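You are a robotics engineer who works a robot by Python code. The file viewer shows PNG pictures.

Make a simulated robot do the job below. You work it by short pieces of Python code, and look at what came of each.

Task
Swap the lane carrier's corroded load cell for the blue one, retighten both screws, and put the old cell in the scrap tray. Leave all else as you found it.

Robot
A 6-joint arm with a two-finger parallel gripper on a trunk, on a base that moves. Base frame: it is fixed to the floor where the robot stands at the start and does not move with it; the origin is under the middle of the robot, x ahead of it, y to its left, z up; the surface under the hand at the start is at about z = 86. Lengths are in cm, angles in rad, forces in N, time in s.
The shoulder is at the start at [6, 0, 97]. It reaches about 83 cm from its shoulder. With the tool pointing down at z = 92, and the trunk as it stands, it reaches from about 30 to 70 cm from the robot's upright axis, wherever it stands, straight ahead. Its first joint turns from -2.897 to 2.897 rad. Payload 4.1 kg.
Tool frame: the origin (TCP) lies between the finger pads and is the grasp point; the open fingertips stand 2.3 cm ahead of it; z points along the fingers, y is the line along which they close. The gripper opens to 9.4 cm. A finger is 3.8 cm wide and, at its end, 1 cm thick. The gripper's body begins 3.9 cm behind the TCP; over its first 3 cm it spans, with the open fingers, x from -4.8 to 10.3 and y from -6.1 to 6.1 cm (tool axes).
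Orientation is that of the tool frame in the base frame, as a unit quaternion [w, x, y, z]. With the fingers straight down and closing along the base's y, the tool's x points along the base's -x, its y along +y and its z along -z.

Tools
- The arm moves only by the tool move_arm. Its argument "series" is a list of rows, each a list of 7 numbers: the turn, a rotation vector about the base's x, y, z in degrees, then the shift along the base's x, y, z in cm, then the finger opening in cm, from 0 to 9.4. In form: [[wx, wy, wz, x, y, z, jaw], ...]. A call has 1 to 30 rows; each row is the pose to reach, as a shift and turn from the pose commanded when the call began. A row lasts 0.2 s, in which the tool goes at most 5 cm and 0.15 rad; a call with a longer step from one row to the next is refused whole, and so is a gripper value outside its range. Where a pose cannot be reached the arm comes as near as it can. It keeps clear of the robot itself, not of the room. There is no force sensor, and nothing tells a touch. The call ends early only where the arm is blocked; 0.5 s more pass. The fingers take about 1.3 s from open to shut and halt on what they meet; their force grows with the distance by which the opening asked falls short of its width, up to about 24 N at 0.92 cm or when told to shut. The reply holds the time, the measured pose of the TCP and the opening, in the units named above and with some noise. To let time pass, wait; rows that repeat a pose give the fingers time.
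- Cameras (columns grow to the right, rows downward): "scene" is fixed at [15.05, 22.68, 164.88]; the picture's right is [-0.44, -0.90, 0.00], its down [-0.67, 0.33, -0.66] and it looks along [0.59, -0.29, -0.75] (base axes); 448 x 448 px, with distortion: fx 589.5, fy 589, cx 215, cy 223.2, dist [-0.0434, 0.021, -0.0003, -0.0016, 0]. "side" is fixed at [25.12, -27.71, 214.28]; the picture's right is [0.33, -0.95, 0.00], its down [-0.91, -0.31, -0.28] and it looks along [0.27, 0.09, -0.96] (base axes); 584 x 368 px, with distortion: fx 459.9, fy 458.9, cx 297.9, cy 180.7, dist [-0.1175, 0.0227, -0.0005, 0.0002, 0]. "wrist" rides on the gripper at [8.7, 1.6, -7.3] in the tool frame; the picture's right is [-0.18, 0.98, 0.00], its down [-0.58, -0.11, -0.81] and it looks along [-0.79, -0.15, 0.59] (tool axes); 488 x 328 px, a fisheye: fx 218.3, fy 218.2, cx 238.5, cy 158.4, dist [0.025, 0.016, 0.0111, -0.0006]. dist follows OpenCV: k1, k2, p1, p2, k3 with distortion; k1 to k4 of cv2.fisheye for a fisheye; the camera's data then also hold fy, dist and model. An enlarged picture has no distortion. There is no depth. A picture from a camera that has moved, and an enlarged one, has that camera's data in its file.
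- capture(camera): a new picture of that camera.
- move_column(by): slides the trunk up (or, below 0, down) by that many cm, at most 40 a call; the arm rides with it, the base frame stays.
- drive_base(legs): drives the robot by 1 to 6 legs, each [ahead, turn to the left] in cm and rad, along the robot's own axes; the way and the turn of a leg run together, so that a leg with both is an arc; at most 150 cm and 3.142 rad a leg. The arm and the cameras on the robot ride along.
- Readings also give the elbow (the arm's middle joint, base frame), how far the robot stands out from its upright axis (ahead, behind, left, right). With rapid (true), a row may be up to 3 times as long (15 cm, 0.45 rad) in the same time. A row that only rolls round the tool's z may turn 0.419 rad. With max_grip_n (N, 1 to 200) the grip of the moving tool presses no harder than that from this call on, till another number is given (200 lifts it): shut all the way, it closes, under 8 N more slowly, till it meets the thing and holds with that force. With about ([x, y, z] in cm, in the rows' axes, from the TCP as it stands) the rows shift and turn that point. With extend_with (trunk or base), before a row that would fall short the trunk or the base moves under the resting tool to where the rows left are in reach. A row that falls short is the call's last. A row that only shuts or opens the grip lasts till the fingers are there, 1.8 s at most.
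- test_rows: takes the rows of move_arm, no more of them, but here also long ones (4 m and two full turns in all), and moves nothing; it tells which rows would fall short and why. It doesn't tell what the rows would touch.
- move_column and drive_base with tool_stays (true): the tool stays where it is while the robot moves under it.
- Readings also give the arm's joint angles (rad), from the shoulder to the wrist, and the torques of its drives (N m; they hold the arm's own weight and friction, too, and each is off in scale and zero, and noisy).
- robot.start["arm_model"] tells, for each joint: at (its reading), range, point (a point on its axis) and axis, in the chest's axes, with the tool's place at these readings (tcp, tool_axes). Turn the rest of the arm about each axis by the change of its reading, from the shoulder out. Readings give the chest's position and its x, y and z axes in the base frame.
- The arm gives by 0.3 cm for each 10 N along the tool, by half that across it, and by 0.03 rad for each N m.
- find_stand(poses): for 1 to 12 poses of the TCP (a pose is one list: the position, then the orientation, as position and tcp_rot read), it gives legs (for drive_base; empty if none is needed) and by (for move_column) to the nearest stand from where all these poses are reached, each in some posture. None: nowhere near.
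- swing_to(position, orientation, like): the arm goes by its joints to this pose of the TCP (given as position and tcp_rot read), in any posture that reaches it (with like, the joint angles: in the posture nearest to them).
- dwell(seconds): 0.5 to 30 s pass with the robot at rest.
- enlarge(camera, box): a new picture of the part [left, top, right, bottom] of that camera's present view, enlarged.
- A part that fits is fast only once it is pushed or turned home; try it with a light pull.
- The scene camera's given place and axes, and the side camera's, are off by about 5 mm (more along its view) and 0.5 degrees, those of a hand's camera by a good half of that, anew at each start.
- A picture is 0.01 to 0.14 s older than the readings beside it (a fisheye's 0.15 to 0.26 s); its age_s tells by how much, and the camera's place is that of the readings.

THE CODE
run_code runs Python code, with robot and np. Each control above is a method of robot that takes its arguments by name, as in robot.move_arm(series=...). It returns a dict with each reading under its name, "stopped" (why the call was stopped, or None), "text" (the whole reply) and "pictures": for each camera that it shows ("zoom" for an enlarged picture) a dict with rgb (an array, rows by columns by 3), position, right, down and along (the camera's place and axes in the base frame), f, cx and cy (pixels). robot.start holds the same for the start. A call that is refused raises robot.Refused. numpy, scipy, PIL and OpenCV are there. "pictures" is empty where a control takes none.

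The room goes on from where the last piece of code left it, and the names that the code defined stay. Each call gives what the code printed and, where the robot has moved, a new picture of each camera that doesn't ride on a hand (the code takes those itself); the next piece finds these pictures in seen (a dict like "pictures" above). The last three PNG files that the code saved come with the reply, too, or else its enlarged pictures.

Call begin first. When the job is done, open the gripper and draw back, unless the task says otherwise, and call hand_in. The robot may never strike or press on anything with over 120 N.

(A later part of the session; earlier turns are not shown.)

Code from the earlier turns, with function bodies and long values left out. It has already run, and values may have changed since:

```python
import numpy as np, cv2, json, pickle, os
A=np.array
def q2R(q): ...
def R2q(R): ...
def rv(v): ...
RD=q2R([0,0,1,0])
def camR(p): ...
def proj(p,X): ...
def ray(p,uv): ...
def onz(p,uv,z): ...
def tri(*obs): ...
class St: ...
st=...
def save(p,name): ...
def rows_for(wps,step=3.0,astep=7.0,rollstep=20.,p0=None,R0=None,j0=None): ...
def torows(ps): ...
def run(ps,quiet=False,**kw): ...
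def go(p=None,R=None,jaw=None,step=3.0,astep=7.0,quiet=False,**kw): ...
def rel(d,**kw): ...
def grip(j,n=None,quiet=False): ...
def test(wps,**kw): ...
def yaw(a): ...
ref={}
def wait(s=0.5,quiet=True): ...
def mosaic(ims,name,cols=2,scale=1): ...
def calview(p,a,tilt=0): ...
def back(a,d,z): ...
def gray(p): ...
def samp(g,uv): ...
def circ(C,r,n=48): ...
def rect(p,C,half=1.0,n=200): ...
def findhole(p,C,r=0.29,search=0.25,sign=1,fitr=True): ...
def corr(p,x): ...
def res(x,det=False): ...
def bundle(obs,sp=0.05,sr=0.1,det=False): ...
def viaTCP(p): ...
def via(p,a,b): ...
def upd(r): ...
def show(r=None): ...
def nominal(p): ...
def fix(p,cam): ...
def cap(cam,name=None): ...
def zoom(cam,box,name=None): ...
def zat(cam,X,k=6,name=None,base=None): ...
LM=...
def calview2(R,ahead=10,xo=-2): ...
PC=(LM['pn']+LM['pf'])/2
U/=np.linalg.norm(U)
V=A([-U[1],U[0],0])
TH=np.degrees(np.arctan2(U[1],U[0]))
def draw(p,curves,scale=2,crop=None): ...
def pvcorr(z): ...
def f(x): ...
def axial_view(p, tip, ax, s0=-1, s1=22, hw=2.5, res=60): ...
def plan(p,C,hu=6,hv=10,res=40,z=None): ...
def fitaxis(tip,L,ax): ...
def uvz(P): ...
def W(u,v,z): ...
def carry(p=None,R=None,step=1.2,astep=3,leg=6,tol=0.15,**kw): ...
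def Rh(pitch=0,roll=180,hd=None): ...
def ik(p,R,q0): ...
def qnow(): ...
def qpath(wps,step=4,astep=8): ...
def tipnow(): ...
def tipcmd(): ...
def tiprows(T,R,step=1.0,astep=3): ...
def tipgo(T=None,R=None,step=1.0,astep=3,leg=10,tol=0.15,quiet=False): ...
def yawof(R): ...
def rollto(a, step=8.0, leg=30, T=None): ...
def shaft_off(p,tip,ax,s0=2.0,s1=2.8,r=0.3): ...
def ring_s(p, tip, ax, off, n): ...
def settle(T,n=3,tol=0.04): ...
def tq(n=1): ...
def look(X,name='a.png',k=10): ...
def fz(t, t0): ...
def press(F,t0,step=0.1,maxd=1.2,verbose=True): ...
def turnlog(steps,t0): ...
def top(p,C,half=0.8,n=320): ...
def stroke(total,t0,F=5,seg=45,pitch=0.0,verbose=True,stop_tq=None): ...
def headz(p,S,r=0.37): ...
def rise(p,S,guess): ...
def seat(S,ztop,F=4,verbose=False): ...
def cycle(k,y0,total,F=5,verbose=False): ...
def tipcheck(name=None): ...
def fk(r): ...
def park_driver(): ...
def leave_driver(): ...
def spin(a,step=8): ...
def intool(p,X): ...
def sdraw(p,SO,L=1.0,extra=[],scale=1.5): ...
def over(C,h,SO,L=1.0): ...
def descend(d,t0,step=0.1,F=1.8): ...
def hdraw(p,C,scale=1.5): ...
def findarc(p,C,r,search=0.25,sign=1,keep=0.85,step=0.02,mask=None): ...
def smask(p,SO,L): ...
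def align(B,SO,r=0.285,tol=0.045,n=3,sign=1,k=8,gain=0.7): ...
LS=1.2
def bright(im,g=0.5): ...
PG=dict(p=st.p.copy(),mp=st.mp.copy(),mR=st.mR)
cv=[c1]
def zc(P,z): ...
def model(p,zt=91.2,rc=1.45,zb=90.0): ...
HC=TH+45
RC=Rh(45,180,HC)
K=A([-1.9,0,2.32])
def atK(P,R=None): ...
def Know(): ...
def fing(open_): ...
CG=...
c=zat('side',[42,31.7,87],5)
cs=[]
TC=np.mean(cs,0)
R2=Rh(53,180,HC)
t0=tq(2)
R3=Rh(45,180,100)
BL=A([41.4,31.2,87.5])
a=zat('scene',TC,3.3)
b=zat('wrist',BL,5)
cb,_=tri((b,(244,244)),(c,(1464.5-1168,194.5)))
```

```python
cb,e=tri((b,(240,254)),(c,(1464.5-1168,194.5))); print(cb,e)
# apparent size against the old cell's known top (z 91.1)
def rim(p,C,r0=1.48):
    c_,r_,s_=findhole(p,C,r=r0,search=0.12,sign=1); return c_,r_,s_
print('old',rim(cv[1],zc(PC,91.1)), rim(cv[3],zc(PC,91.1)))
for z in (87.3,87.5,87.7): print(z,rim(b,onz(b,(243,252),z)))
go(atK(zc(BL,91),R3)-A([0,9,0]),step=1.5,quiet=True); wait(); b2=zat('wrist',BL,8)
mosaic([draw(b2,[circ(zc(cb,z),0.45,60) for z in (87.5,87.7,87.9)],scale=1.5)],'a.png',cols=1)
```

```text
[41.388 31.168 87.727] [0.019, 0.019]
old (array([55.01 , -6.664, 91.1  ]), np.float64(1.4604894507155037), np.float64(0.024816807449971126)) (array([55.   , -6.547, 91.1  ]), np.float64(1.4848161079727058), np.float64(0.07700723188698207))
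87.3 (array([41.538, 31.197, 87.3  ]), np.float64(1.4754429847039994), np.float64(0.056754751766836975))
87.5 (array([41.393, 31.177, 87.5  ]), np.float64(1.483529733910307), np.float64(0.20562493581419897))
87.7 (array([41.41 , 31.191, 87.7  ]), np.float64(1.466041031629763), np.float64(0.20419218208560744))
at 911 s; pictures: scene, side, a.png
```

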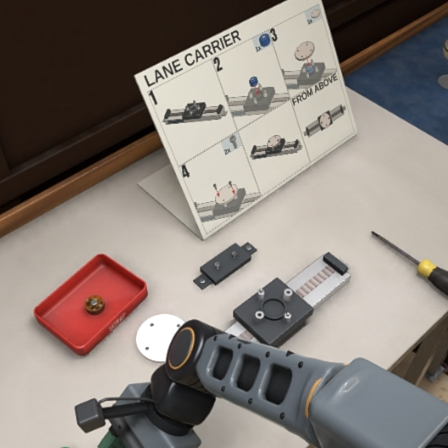

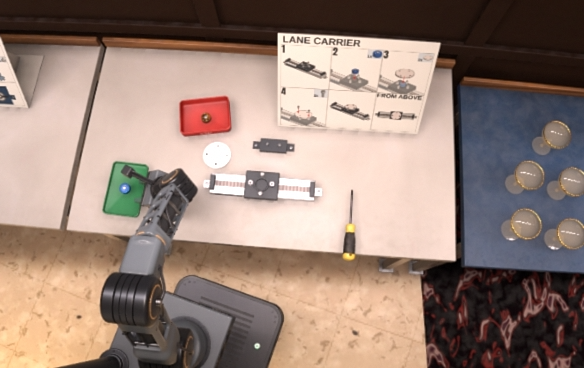

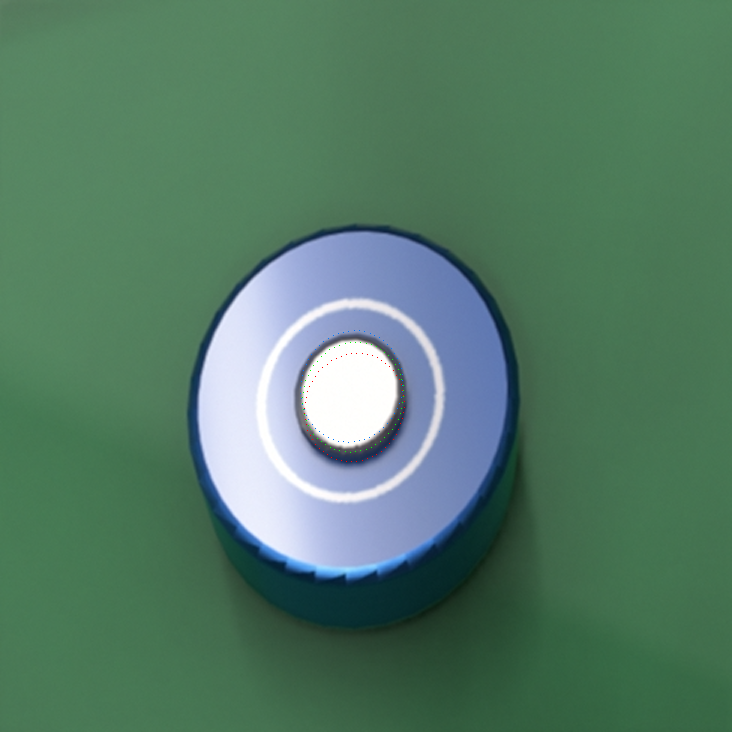

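```python
cb=A([41.39,31.17,87.77])
go(atK(zc(cb,91),R3),step=1.5,quiet=True); go(atK(zc(cb,87.9),R3),step=0.8,quiet=True); t0=tq(2)
ok=descend(1.0,t0,step=0.25,F=1.5); print(Know()-cb)
grip(0,n=6,quiet=True); wait(); grip(0,n=15,quiet=True); t=tq(); show(); KB=Know(); print(KB-cb)
im=[CG['im'],zat('wrist',cb,4.5)]
rel([0,0,1.0],step=0.3,quiet=True); wait(); im.append(zat('wrist',Know()+[0,0,0.9],4.5)); show()
mosaic(im,'a.png',cols=3)
```

```text
z 90.69 cmd 90.63 F -0.4 [-0.04 -0.26  0.01  0.   -0.03 -0.01  0.01] 4.22
z 90.37 cmd 90.38 F -0.3 [-0.04 -0.21  0.01  0.   -0.02 -0.01 -0.  ] 4.22
z 90.06 cmd 90.13 F -0.0 [-0.06 -0.08  0.17  0.09 -0.02  0.01 -0.  ] 4.22
z 89.96 cmd 89.88 F -0.1 [-0.06 -0.12  0.02  0.05 -0.03 -0.01  0.02] 4.22
[ 0.095  0.016 -0.791]
t 921.4 fk [41.49 30.86 89.92] err [ 0.05 -0.02  0.03] rerr [-0.01 -0.15  0.23] open 2.89 stop None | tq [-1.32, -13.84, -0.7, -6.36, 0.49, 0.55, -0.17]
[ 0.057 -0.023 -0.838]
t 923.0 fk [41.61 30.81 90.84] err [ 0.17 -0.07 -0.04] rerr [-0.04 -0.1   0.1 ] open 2.89 stop None | tq [-1.1, -13.81, -0.78, -6.65, 0.56, 0.56, -0.17]
at 923 s; pictures: scene, side, a.png
```

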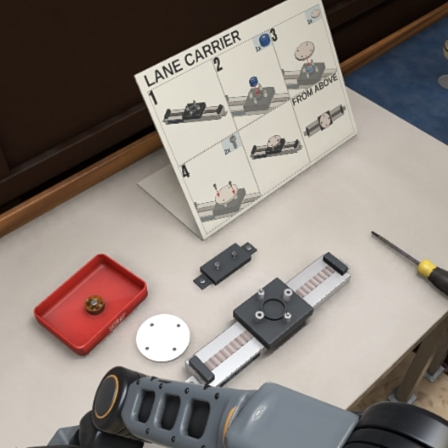

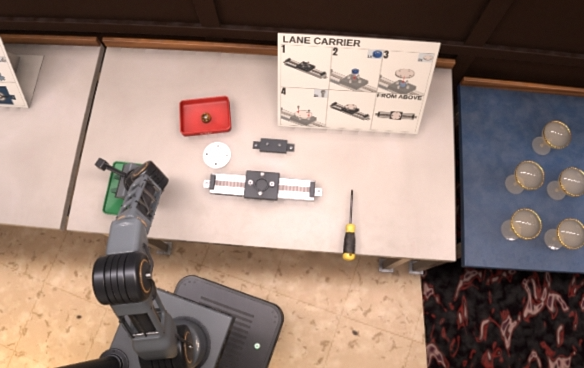

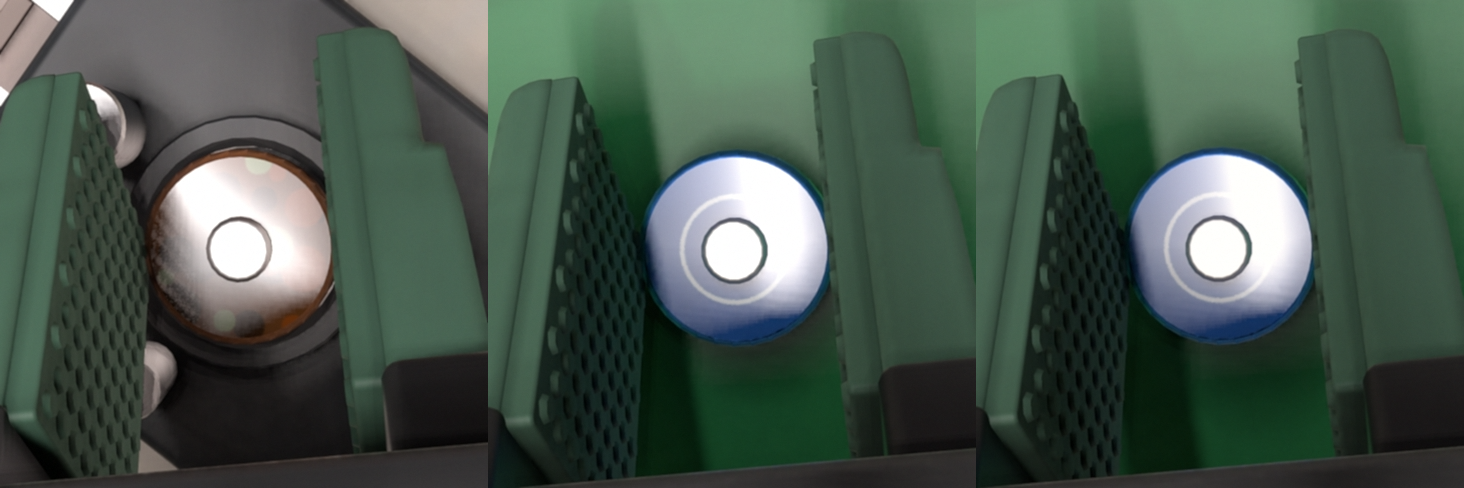

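```python
carry(atK(zc(cb,91),R3),step=1.0)
carry(atK([47,16,93.4],Rh(45,180,80)),Rh(45,180,80),step=1.2)
carry(atK(zc(PC,93.4)),RC,step=1.2)
go(atK(zc(PC,91.4)),step=0.5,quiet=True); wait(quiet=False)
def cellcheck():
    p=zat('wrist',zc(PC,91.3),5.5); zb=Know()[2]+0.84
    c1,r1,s1=findhole(p,zc(Know(),zb),r=0.45,search=0.15,sign=-1)
    c2,s2=findarc(p,zc(PC,90.2),1.98,search=0.2,sign=1)
    print('button',(c1-PC).round(3),round(r1,3),round(s1,2),'ring',(c2-PC).round(3),round(s2,2))
    q=dict(p); q['rgb']=bright(p['rgb'],0.7)
    return draw(q,[circ(c1,r1,90),circ(c2,1.98,160),circ(c2,1.63,160),circ(zc(c1,zb-1.5),1.5,160)],scale=1.5),c1,c2
ov,c1,c2=cellcheck(); mosaic([ov],'a.png',cols=1)
```

```text
t 924.3 fk [41.57 30.88 94.09] err [0.13 0.01 0.11] rerr [-0.03 -0.16  0.16] open 2.89 stop None | tq [-1.21, -13.14, -0.73, -7.31, 0.47, 0.58, -0.11]
t 928.4 fk [46.94 15.62 96.33] err [-0.01 -0.09 -0.05] rerr [0.01 0.19 0.14] open 2.89 stop None | tq [-1.51, -11.45, -0.77, -7.47, 0.52, 0.39, -0.1]
t 934.1 fk [54.68 -6.88 96.39] err [-0.03 -0.06  0.01] rerr [ 0.17 -0.13  0.28] open 2.89 stop None | tq [-1.28, -15.05, -0.79, -7.3, 0.6, 0.42, -0.11]
t 935.9 fk [54.71 -6.86 94.41] err [-0.   -0.04  0.02] rerr [ 0.1  -0.12  0.23] open 2.89 stop None | tq [-1.15, -15.13, -0.73, -7.29, 0.63, 0.54, -0.14]
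button [-0.007 -0.023  0.36 ] 0.434 0.86 ring [-0.096 -0.156 -1.704] 0.14
at 936 s; pictures: scene, side, a.png
```

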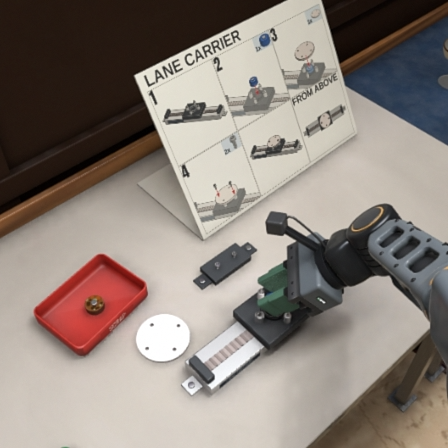

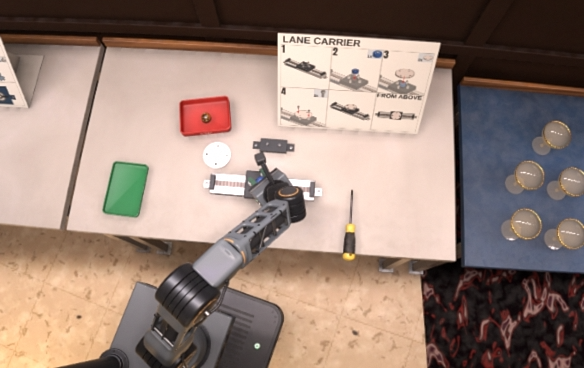

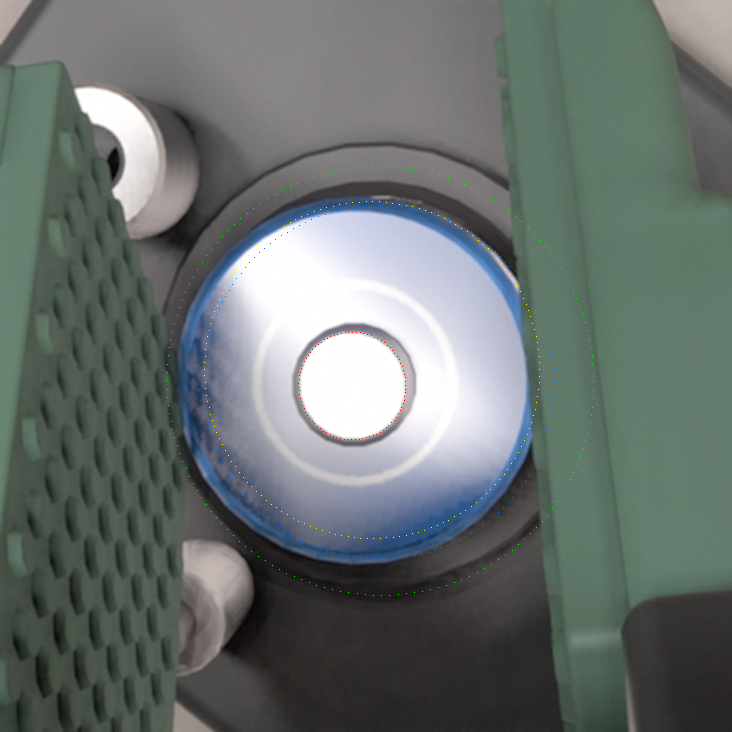

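```python
t0=tq(2); ok=descend(1.2,t0,step=0.12,F=2.5); print(Know()-PC, Know()[2]+0.84)
p=zat('wrist',zc(PC,91.3),4.5); mosaic([bright(CG['im']['rgb'],.7),bright(p['rgb'],.7)],'a.png',scale=1.4)
```

```text
z 94.23 cmd 94.26 F 0.7 [-0.14  0.5   0.01 -0.01  0.04 -0.1  -0.04] 2.88
z 94.16 cmd 94.14 F -0.2 [ 0.02 -0.13 -0.08 -0.07 -0.03  0.02  0.01] 2.89
z 93.91 cmd 94.02 F -0.1 [ 0.02 -0.09 -0.14 -0.02 -0.03  0.02  0.01] 2.89
z 93.82 cmd 93.90 F -0.3 [-0.09 -0.22 -0.07  0.01 -0.02  0.02 -0.  ] 2.89
z 93.72 cmd 93.78 F -0.4 [-0.09 -0.27 -0.02 -0.02 -0.02  0.01 -0.  ] 2.89
z 93.57 cmd 93.66 F -0.2 [-0.01 -0.15  0.04 -0.02 -0.04  0.03  0.01] 2.89
z 93.48 cmd 93.54 F -0.4 [-0.05 -0.27 -0.06 -0.04 -0.04  0.03  0.01] 2.89
z 93.47 cmd 93.42 F -0.3 [ 0.03 -0.22 -0.02  0.05 -0.05  0.03  0.01] 2.89
z 93.32 cmd 93.30 F -0.4 [-0.02 -0.28 -0.04  0.01 -0.02  0.03 -0.01] 2.89
z 93.33 cmd 93.18 F 2.8 [ 0.1   1.32 -0.02  0.98 -0.35 -0.15 -0.03] 2.88
[ 0.049 -0.03  -1.561] 91.18273172414457
at 947 s; pictures: scene, side, a.png
```

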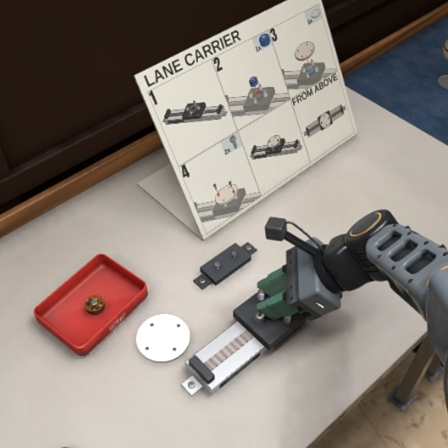

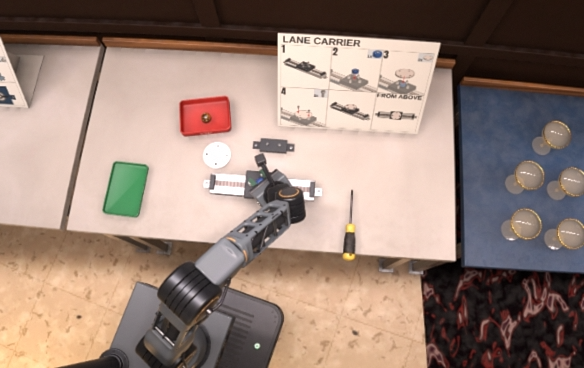

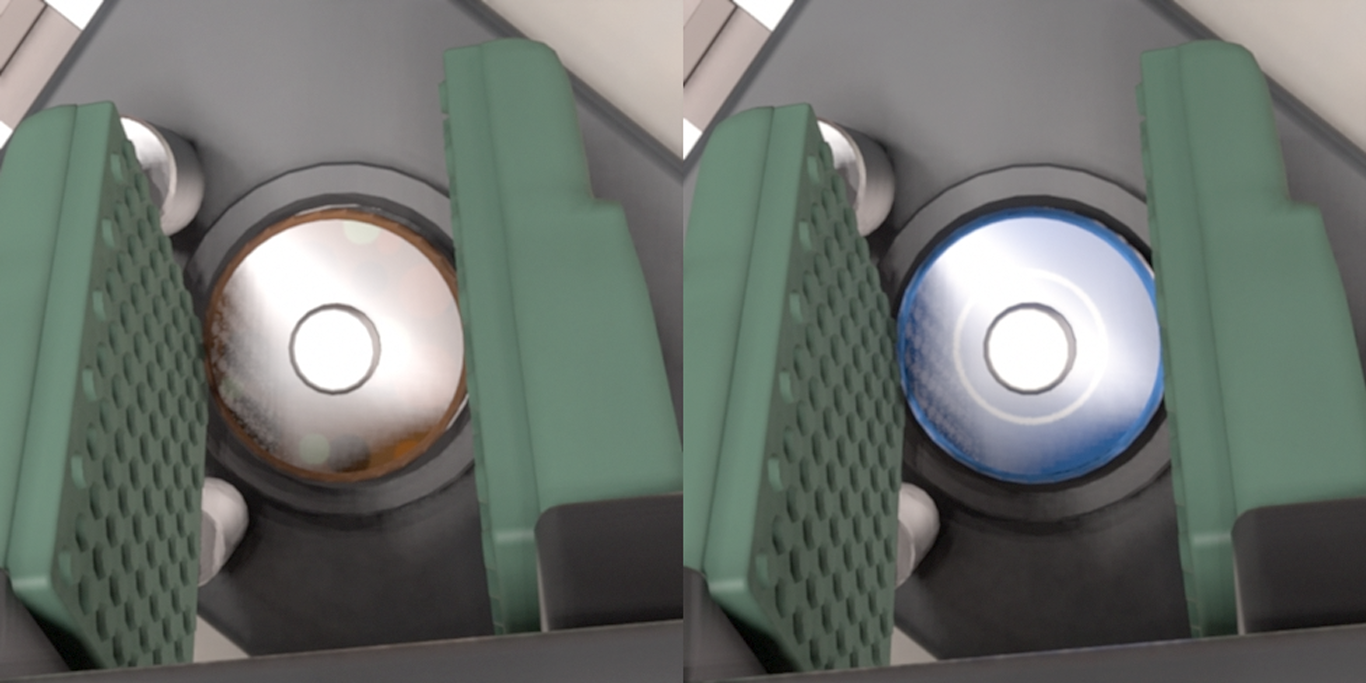

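```python
rel([0,0,0.06],quiet=True); grip(3.9,quiet=True); rel([0,0,2],step=0.5,quiet=True); rel([0,0,5],step=1.5,quiet=True)
go([52,-16,104],yaw(HC-180),astep=5,quiet=True); st.yaw=HC-180
spin(TH); go([50,-18,104],quiet=True); wait()
n1=zat('scene',PC-[0,0,1],7); n2=zat('scene',W(26,40,86.5),6); n3=zat('scene',(LM['bl']+LM['br'])/2,8)
mosaic([cv[3],n1,n2,n3],'a.png',scale=1.4)
```

```text
at 957 s; pictures: scene, side, a.png
```

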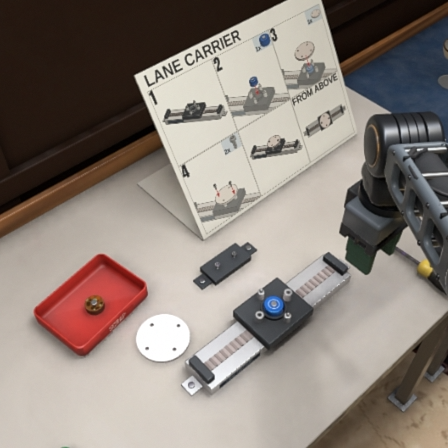

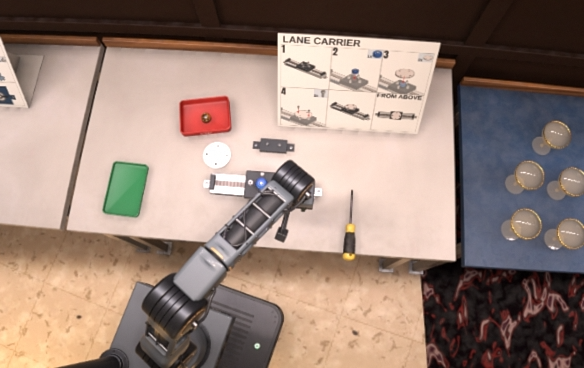

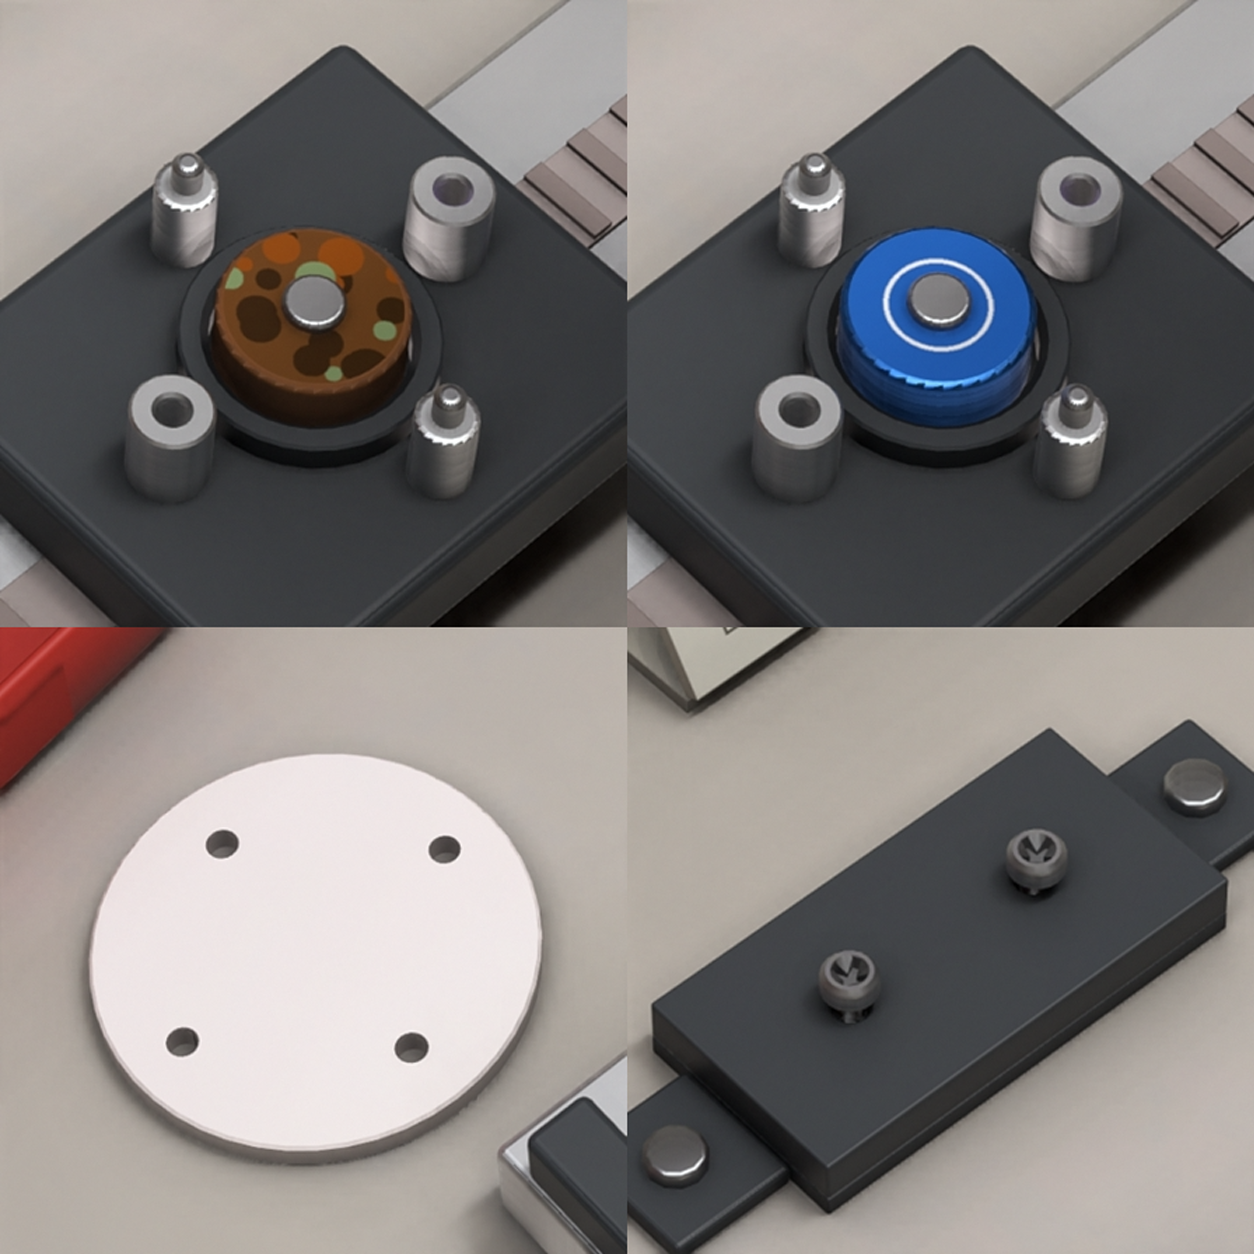

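```python
def plateholes(p,C,search=0.25):
    H={}
    for k,d in(('pn',-2.8*U),('pf',2.8*U),('SL',3*V),('SR',-3*V)):
        c,s=findarc(p,C+d,0.285,search=search); H[k]=c; print(k,(c-C-d).round(3),round(s,2))
    Cc=np.mean(list(H.values()),0); a1=np.degrees(np.arctan2(*(H['pf']-H['pn'])[[1,0]])); a2=np.degrees(np.arctan2(*(H['SL']-H['SR'])[[1,0]]))-90
    print('centre',Cc,'angles %.2f %.2f'%(a1,a2),'spans %.2f %.2f'%(np.linalg.norm(H['pf']-H['pn']),np.linalg.norm(H['SL']-H['SR']))); return Cc,(a1+a2)/2,H
Cc,an,_=plateholes(n2,W(26,40,86.55),0.3)
go([Cc[0]-2,Cc[1],97],jaw=9.4,quiet=True); go([Cc[0]-1,Cc[1],93],quiet=True); wait(1.0)
pw=zat('wrist',Cc,3.5); Cw,aw,_=plateholes(pw,Cc)
```

```text
pn [-0.104  0.028  0.   ] 0.63
pf [-0.12   0.024  0.   ] 0.61
SL [-0.112  0.02   0.   ] 0.64
SR [-0.112  0.036  0.   ] 0.63
centre [59.817  9.595 86.55 ] angles 14.61 14.65 spans 5.58 5.98
pn [0.01  0.038 0.   ] 0.62
pf [-0.03   0.022  0.   ] 0.43
SL [0.006 0.014 0.   ] 0.45
SR [-0.034  0.034  0.   ] 0.33
centre [59.805  9.622 86.55 ] angles 14.56 14.29 spans 5.56 5.97
at 961 s; pictures: scene, side, 1369_zoom.png
```

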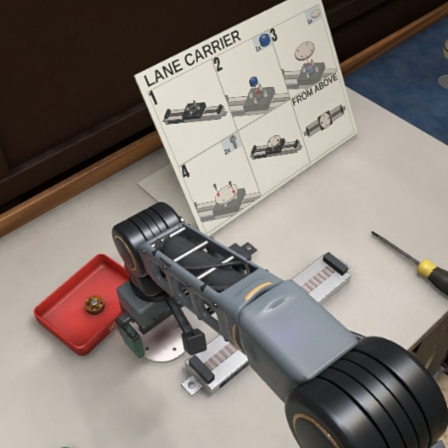

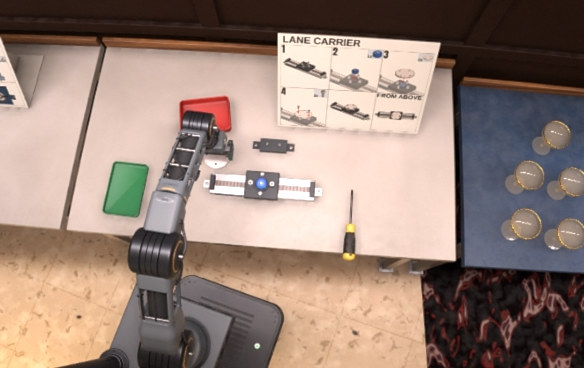

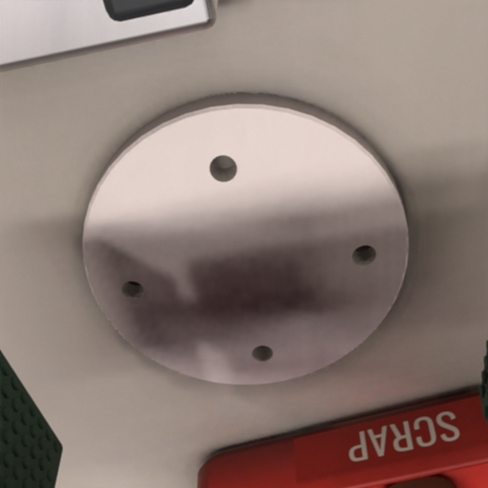

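```python
go(zc(Cc,89.5),step=1,quiet=True); go(zc(Cc,88.6),step=0.4,quiet=True); t0=tq(2)
descend(0.3,t0,F=0.8); show()
grip(0,n=7,quiet=True); wait(); grip(0,n=20,quiet=True); t=tq(); show(); print((t-t0).round(2))
g1=zat('wrist',Cc,2.6); Cg,ag,_=plateholes(g1,Cc); PO=intool(g1,Cg); print('in tool',PO)
rel([0,0,1.0],step=0.3,quiet=True); wait(quiet=False)
g2=zat('wrist',st.mp+st.mR.apply(PO),2.6); Cg,ag,_=plateholes(g2,g2['tp']+g2['tR'].apply(PO)); print(intool(g2,Cg),ag-yawof(g2['tR']))
mosaic([PG['im'],g1,g2],'a.png',cols=3)
```

```text
z 88.61 cmd 88.50 F 0.0 [ 0.05  0.01  0.02  0.   -0.02  0.02  0.  ] 9.4
z 88.38 cmd 88.40 F 0.2 [ 0.06  0.2  -0.05 -0.1  -0.01  0.03  0.01] 9.4
z 88.27 cmd 88.30 F -0.2 [ 0.04 -0.13 -0.05  0.02  0.    0.01  0.  ] 9.4
t 967.6 fk [59.88  9.55 88.27] err [ 0.06 -0.05 -0.03] rerr [-0.16 -0.    0.19] open 9.4 stop None | tq [-1.17, -18.83, -0.78, -7.41, -0.04, 0.16, -0.14]
t 970.6 fk [59.88  9.55 88.27] err [ 0.06 -0.05 -0.03] rerr [-0.16 -0.    0.08] open 8.07 stop None | tq [-1.23, -18.49, -0.77, -7.41, 0.0, 0.14, -0.15]
[-0.02  0.21 -0.04  0.02  0.04 -0.01 -0.01]
pn [ 0.014 -0.042  0.   ] 0.61
pf [-0.022 -0.046  0.   ] 0.23
SL [-0.026 -0.066  0.   ] 0.18
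SR [-0.118  0.058  0.   ] 0.11
centre [59.779  9.571 86.55 ] angles 14.67 14.05 spans 5.56 5.86
in tool [0.087 0.051 1.718]
t 972.2 fk [59.91  9.56 89.34] err [ 0.1  -0.04  0.04] rerr [-0.16 -0.    0.07] open 8.07 stop None | tq [-1.15, -18.64, -0.7, -7.49, -0.06, 0.14, -0.14]
pn [ 0.058 -0.018  0.   ] 0.65
pf [ 0.018 -0.01   0.   ] 0.21
SL [-0.042 -0.01   0.   ] 0.16
SR [-0.142  0.078  0.   ] 0.13
centre [59.79   9.589 87.621] angles 14.80 13.89 spans 5.56 5.89
[0.111 0.067 1.718] -0.38583325479406483
at 972 s; pictures: scene, side, a.png
```

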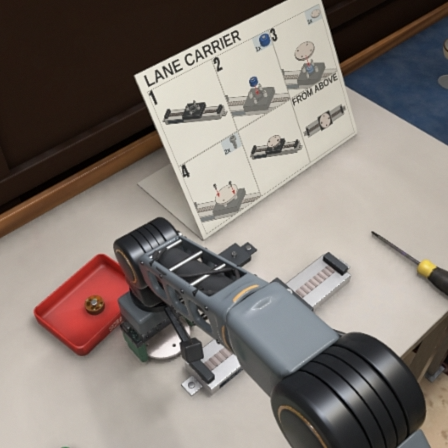

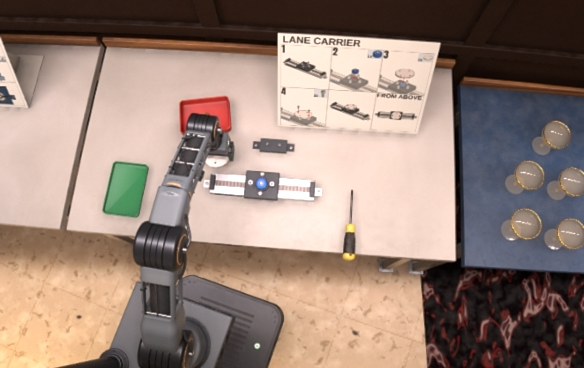

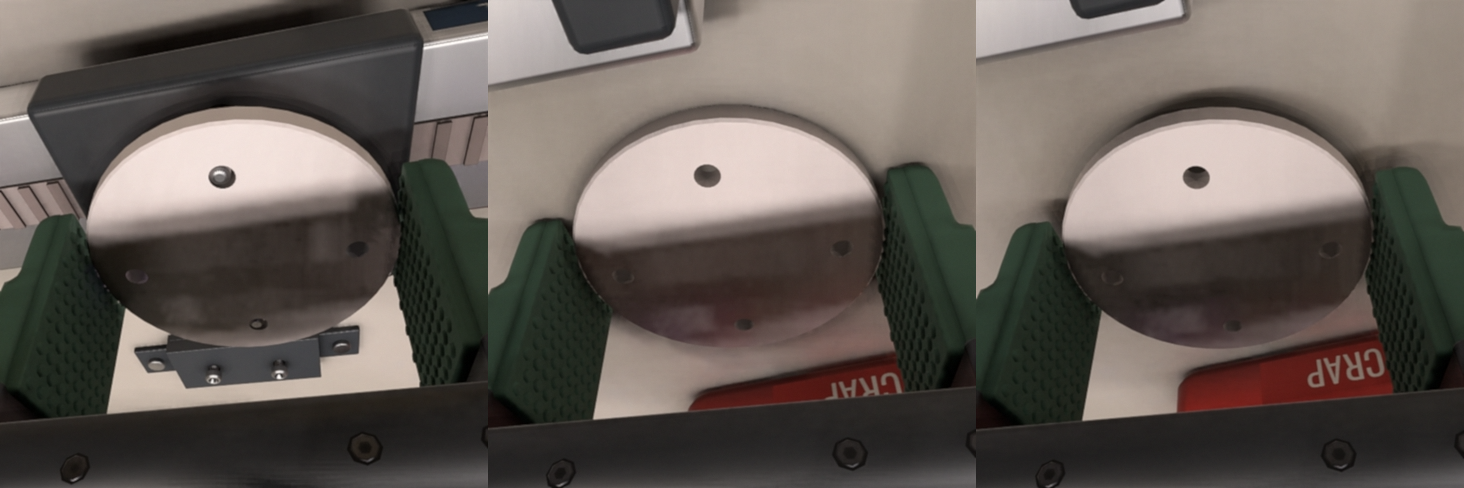

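```python
PO=A([0.07,0.02,1.72])
carry(zc(st.p,95.2),step=0.8)
carry(zc(PC,93.5)-st.R.apply(PO),step=1.0)
go(zc(PC,92.75)-st.R.apply(PO),step=0.3,quiet=True)
def Pnow(): return st.mp+st.mR.apply(PO)
for i in range(3):
    wait(); e=Pnow()-PC; print(e); e[2]=0
    if np.linalg.norm(e)<0.06: break
    rel(-0.6*e,quiet=True)
t0=tq(2); ok=descend(1.1,t0,F=2.5); print(Pnow()-PC)
g3=zat('wrist',PC,2.6); mosaic([PG['im'],g3],'a.png',scale=1.4)
```

```text
t 974.7 fk [59.73  9.63 95.27] err [-0.08  0.04  0.07] rerr [-0.16 -0.06  0.16] open 8.07 stop None | tq [-1.24, -18.42, -0.76, -8.21, -0.05, 0.24, -0.11]
t 979.5 fk [55.01 -6.52 95.21] err [ 0.07  0.05 -0.01] rerr [-0.17 -0.06  0.18] open 8.07 stop None | tq [-1.42, -15.29, -0.64, -7.75, -0.15, 0.25, -0.1]
[0.066 0.045 0.94 ]
[0.027 0.05  0.94 ]
z 94.40 cmd 94.37 F -0.2 [-0.08 -0.16 -0.03  0.04  0.02  0.    0.01] 8.07
z 94.27 cmd 94.27 F -0.2 [-0.04 -0.14  0.02  0.01  0.01  0.01 -0.  ] 8.07
z 94.24 cmd 94.17 F -0.1 [-0.03 -0.16 -0.04  0.15  0.   -0.01 -0.  ] 8.07
z 94.08 cmd 94.07 F -0.1 [-0.18 -0.01  0.02 -0.06  0.09 -0.12 -0.  ] 8.07
z 94.08 cmd 93.97 F -0.1 [-0.05 -0.06 -0.04  0.01  0.03 -0.04  0.02] 8.07
z 93.95 cmd 93.87 F -0.1 [-0.11 -0.04 -0.12 -0.01  0.01 -0.01 -0.  ] 8.07
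z 93.83 cmd 93.77 F 0.1 [-0.09 -0.04 -0.02  0.13  0.01 -0.01 -0.  ] 8.07
z 93.77 cmd 93.67 F -0.1 [-0.02 -0.14 -0.06  0.1   0.02  0.    0.01] 8.07
z 93.61 cmd 93.57 F 2.2 [-0.17  0.82 -0.08  1.1  -0.18 -0.11  0.07] 8.07
z 93.66 cmd 93.47 F 2.1 [ 0.06  1.34 -0.06  0.22  0.14 -0.42 -0.08] 8.07
z 93.73 cmd 93.37 F 4.0 [ 0.14  2.32 -0.02  0.77  0.11 -0.45 -0.1 ] 8.07
[0.081 0.043 0.105]
at 993 s; pictures: scene, side, a.png
```

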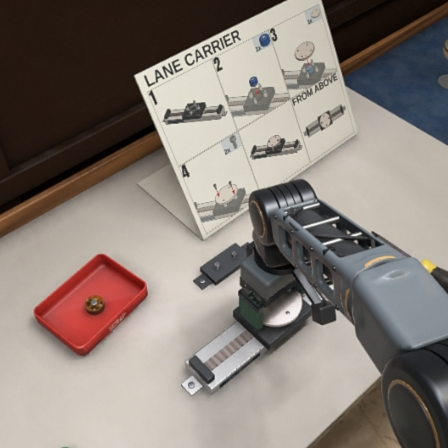

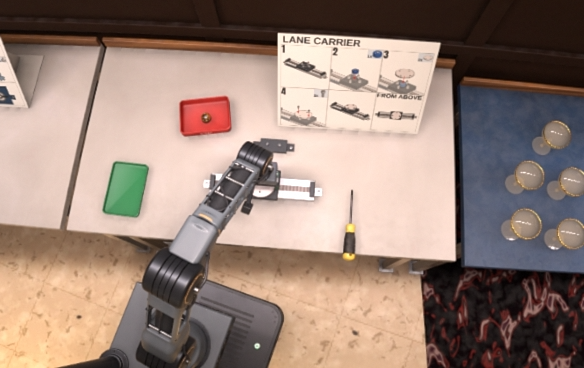

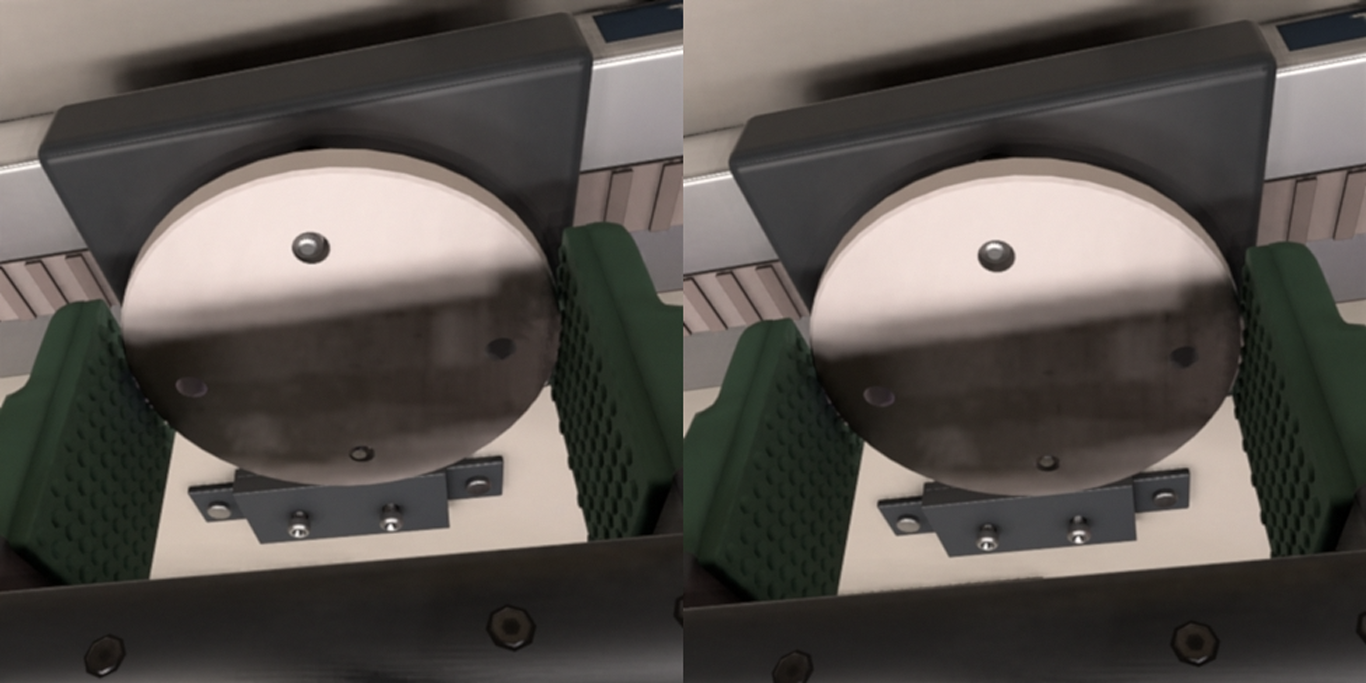

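```python
rel([0,0,0.15],quiet=True); grip(9.4,quiet=True); rel([0,0,3],step=0.7,quiet=True)
R=rv([0,0,TH])*rv([0,20,0])*RD
go(PC-R.apply([-1,0,8]),R,quiet=True); wait(); v1=zat('wrist',PC,4.5)
go([52,-16,102],yaw(TH),quiet=True); wait()
n1=zoom('scene',[237,265,312,340]); Cs,an,HS=plateholes(n1,PC)
mosaic([ref['scene_plate'],n1,v1],'a.png',cols=3)
```

```text
pn [0.058 0.014 0.   ] 0.66
pf [0.05 0.01 0.  ] 0.64
SL [0.062 0.01  0.   ] 0.67
SR [0.058 0.014 0.   ] 0.6
centre [54.923 -6.551 91.904] angles 14.59 14.59 spans 5.59 6.00
at 998 s; pictures: scene, side, a.png
```

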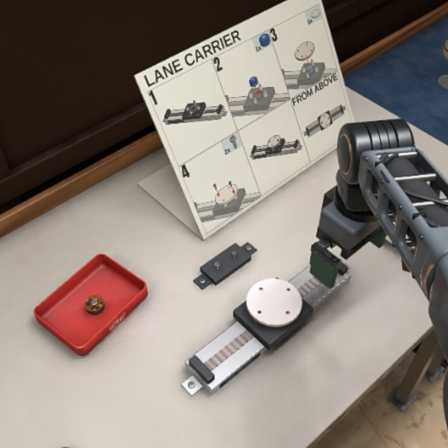

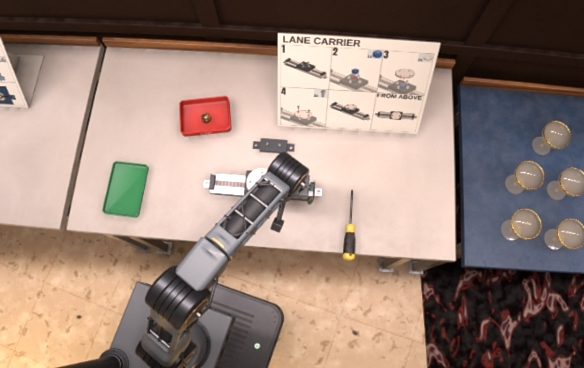

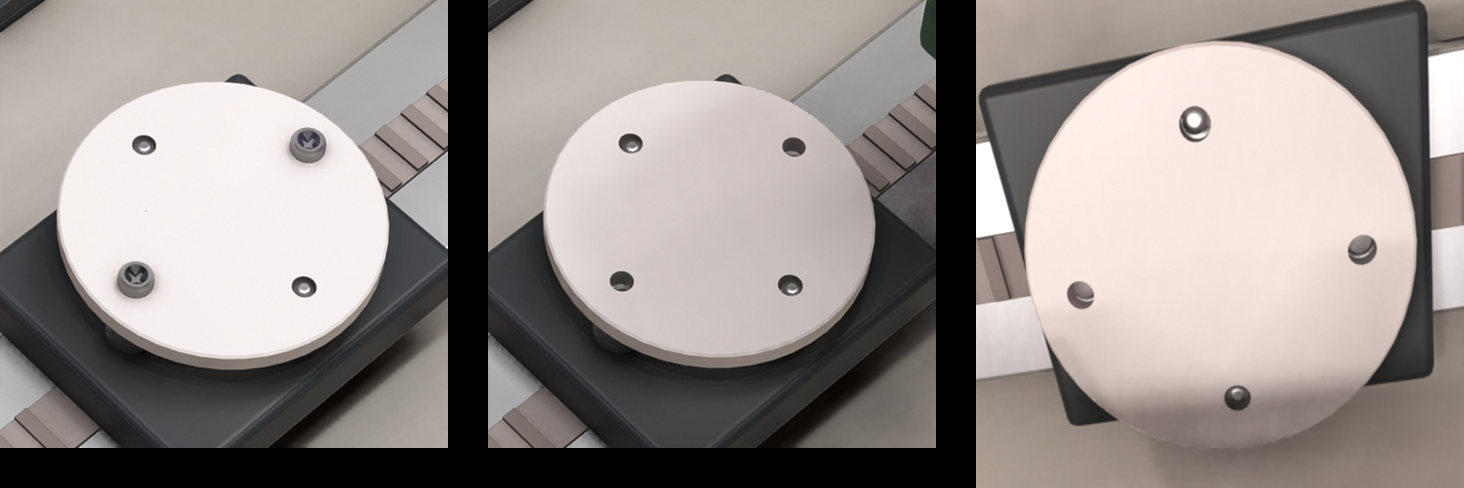

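```python
BM=(LM['bl']+LM['br'])/2
sc=zat('scene',BM+[0,0,0.5],10)
R=rv([0,0,TH])*rv([0,12,0])*RD
go([63,-6,97],yaw(TH),quiet=True)
go(BM+[0,0,7]-1.5*U,yaw(TH),quiet=True); wait(); wv=zat('wrist',BM+[0,0,0.5],7)
out=[]
for k in('bl','br'):
    for p in (sc,wv):
        q=dict(p); q['rgb']=bright(p['rgb'],0.7); out.append(draw(q,[circ(LM[k]+[0,0,.8],.37,70),circ(LM[k]+[0,0,.4],.46,70),circ(LM[k],.285,70)],scale=4,crop=(LM[k]+[0,0,.5],200)))
mosaic(out,'a.png')
```

```text
at 1001 s; pictures: scene, side, a.png
```

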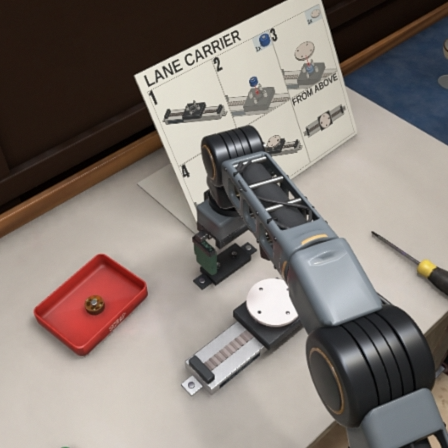

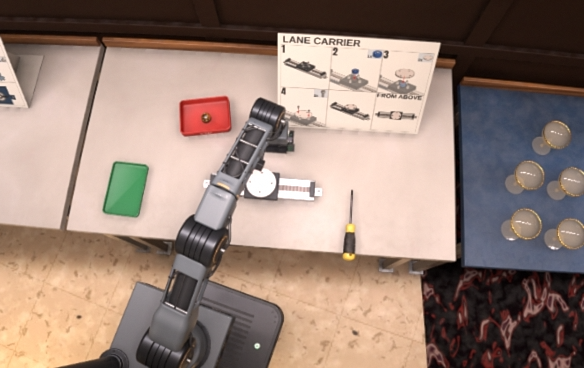

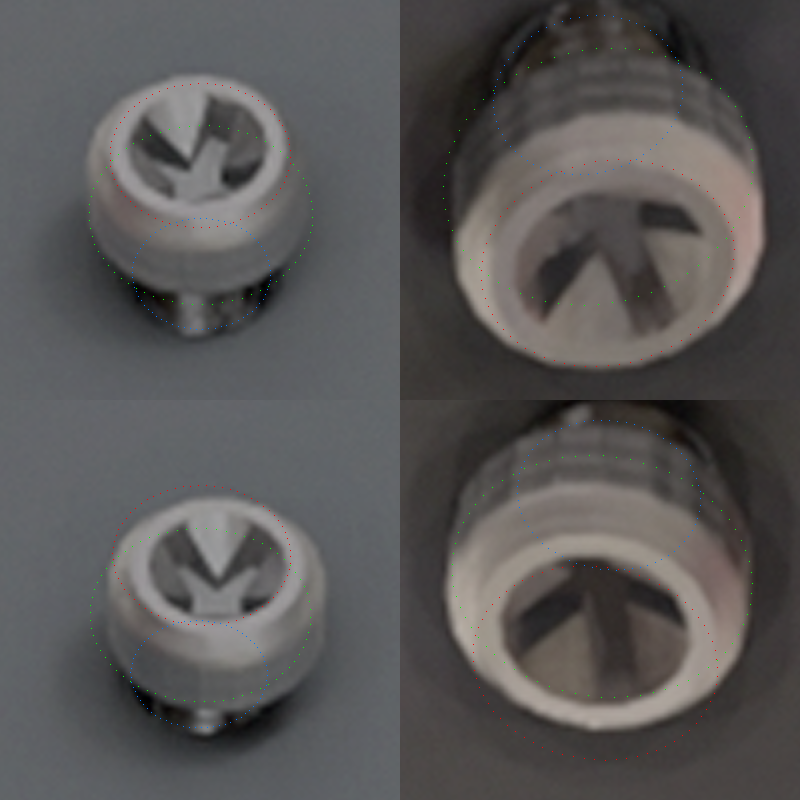

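```python
def pick_screw(B):
    go(zc(B,91.5),step=1,quiet=True); go(zc(B,90.2),step=0.5,quiet=True)
    for i in range(2):
        wait(); e=st.mp-zc(B,st.p[2]); e[2]=0
        if np.linalg.norm(e)<0.07: break
        rel(-0.7*e,quiet=True)
    go(zc(st.p,89.68),step=0.3,quiet=True); t0=tq(2); show()
    im=[zat('wrist',B+[0,0,0.5],8)]
    grip(0,n=7,quiet=True); wait(); grip(0,n=14,quiet=True); t=tq(); show(); print((t-t0).round(2))
    p=zat('wrist',B+[0,0,0.5],8); SO=intool(p,B+[0,0,0.4]); print('SO',SO); im.append(p)
    rel([0,0,1.6],step=0.25,quiet=True); wait(quiet=False); p=zat('wrist',st.mp-[0,0,2.7],9); im.append(p)
    return SO,im
go(BM+[0,0,8]-1.5*U,jaw=2.2,quiet=True); spin(TH+90)
SO,im=pick_screw(LM['br'])
for p in im: p['rgb']=bright(p['rgb'],0.7)
mosaic([hdraw(im[0],LM['br']+[0,0,.4],1),sdraw(im[1],SO,LS,scale=1),sdraw(im[2],SO,LS,scale=1)],'a.png',cols=3)
```

```text
t 1011.4 fk [68.29 -6.83 89.71] err [0.07 0.1  0.03] rerr [0.12 0.07 0.16] open 2.22 stop None | tq [-1.21, -21.96, -0.68, -7.9, -0.06, 0.13, -0.13]
t 1014.3 fk [68.31 -6.84 89.65] err [ 0.09  0.09 -0.03] rerr [0.12 0.07 0.16] open 0.84 stop None | tq [-1.22, -21.95, -0.75, -7.87, -0.05, 0.1, -0.15]
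[-0.03  0.07 -0.03  0.    0.01 -0.03 -0.01]
SO [ 0.14  -0.032  2.151]
t 1016.5 fk [68.21 -6.95 91.23] err [-0.02 -0.02 -0.05] rerr [0.13 0.12 0.17] open 0.84 stop None | tq [-1.22, -21.8, -0.83, -7.98, -0.06, 0.1, -0.14]
at 1017 s; pictures: scene, side, a.png
```

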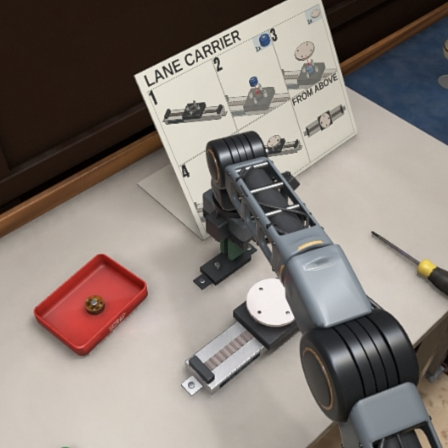

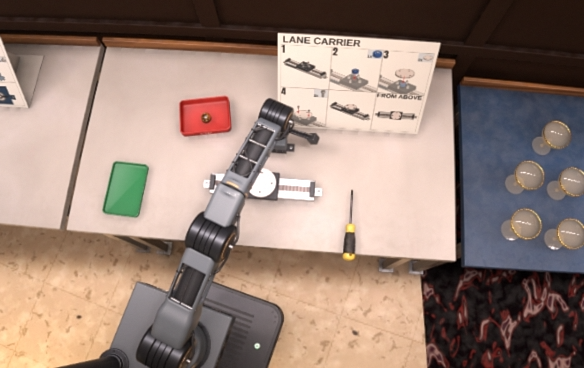

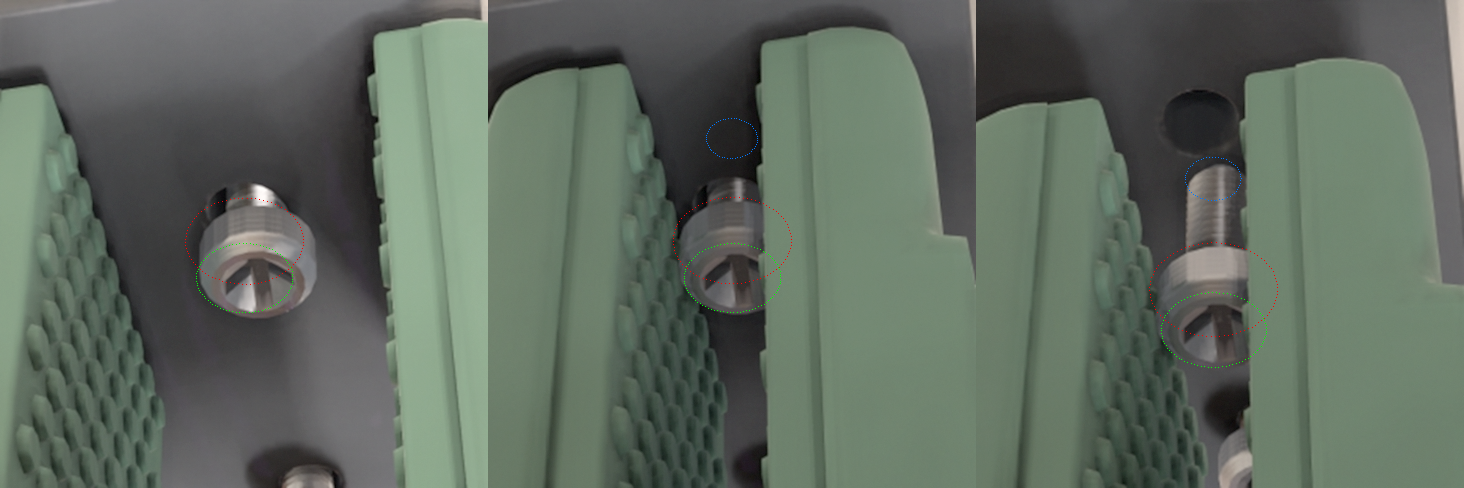

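```python
SO=A([0.10,-0.005,2.13]); HR=HS['SR']; HL=HS['SL']
carry(zc(st.p-3*U,96.3),step=0.9); carry(over(HR,1.1,SO,LS),step=1.0); go(over(HR,0.55,SO,LS),step=0.3,quiet=True)
p,c=align(HR,SO,n=4,tol=0.04)
mosaic([sdraw(p,SO,LS,extra=[circ(c,.285,90)])],'a.png',cols=1)
```

```text
t 1018.8 fk [65.41 -7.61 96.35] err [0.1  0.08 0.05] rerr [ 0.11 -0.04  0.17] open 0.84 stop None | tq [-1.1, -20.28, -0.75, -8.23, -0.08, 0.2, -0.15]
t 1021.6 fk [55.59 -9.26 96.32] err [-0.06  0.09 -0.02] rerr [0.13 0.12 0.14] open 0.84 stop None | tq [-1.25, -15.86, -0.73, -7.97, -0.1, 0.23, -0.12]
hole-B [-0.012  0.088] score 0.14 need u -0.080 v 0.033 tip height 0.53
hole-B [-0.048  0.048] score 0.22 need u 0.002 v -0.056 tip height 0.54
hole-B [-0.06   0.056] score 0.22 need u -0.008 v -0.046 tip height 0.54
hole-B [-0.016  0.02 ] score 0.15 need u -0.026 v 0.045 tip height 0.47
at 1026 s; pictures: scene, side, a.png
```

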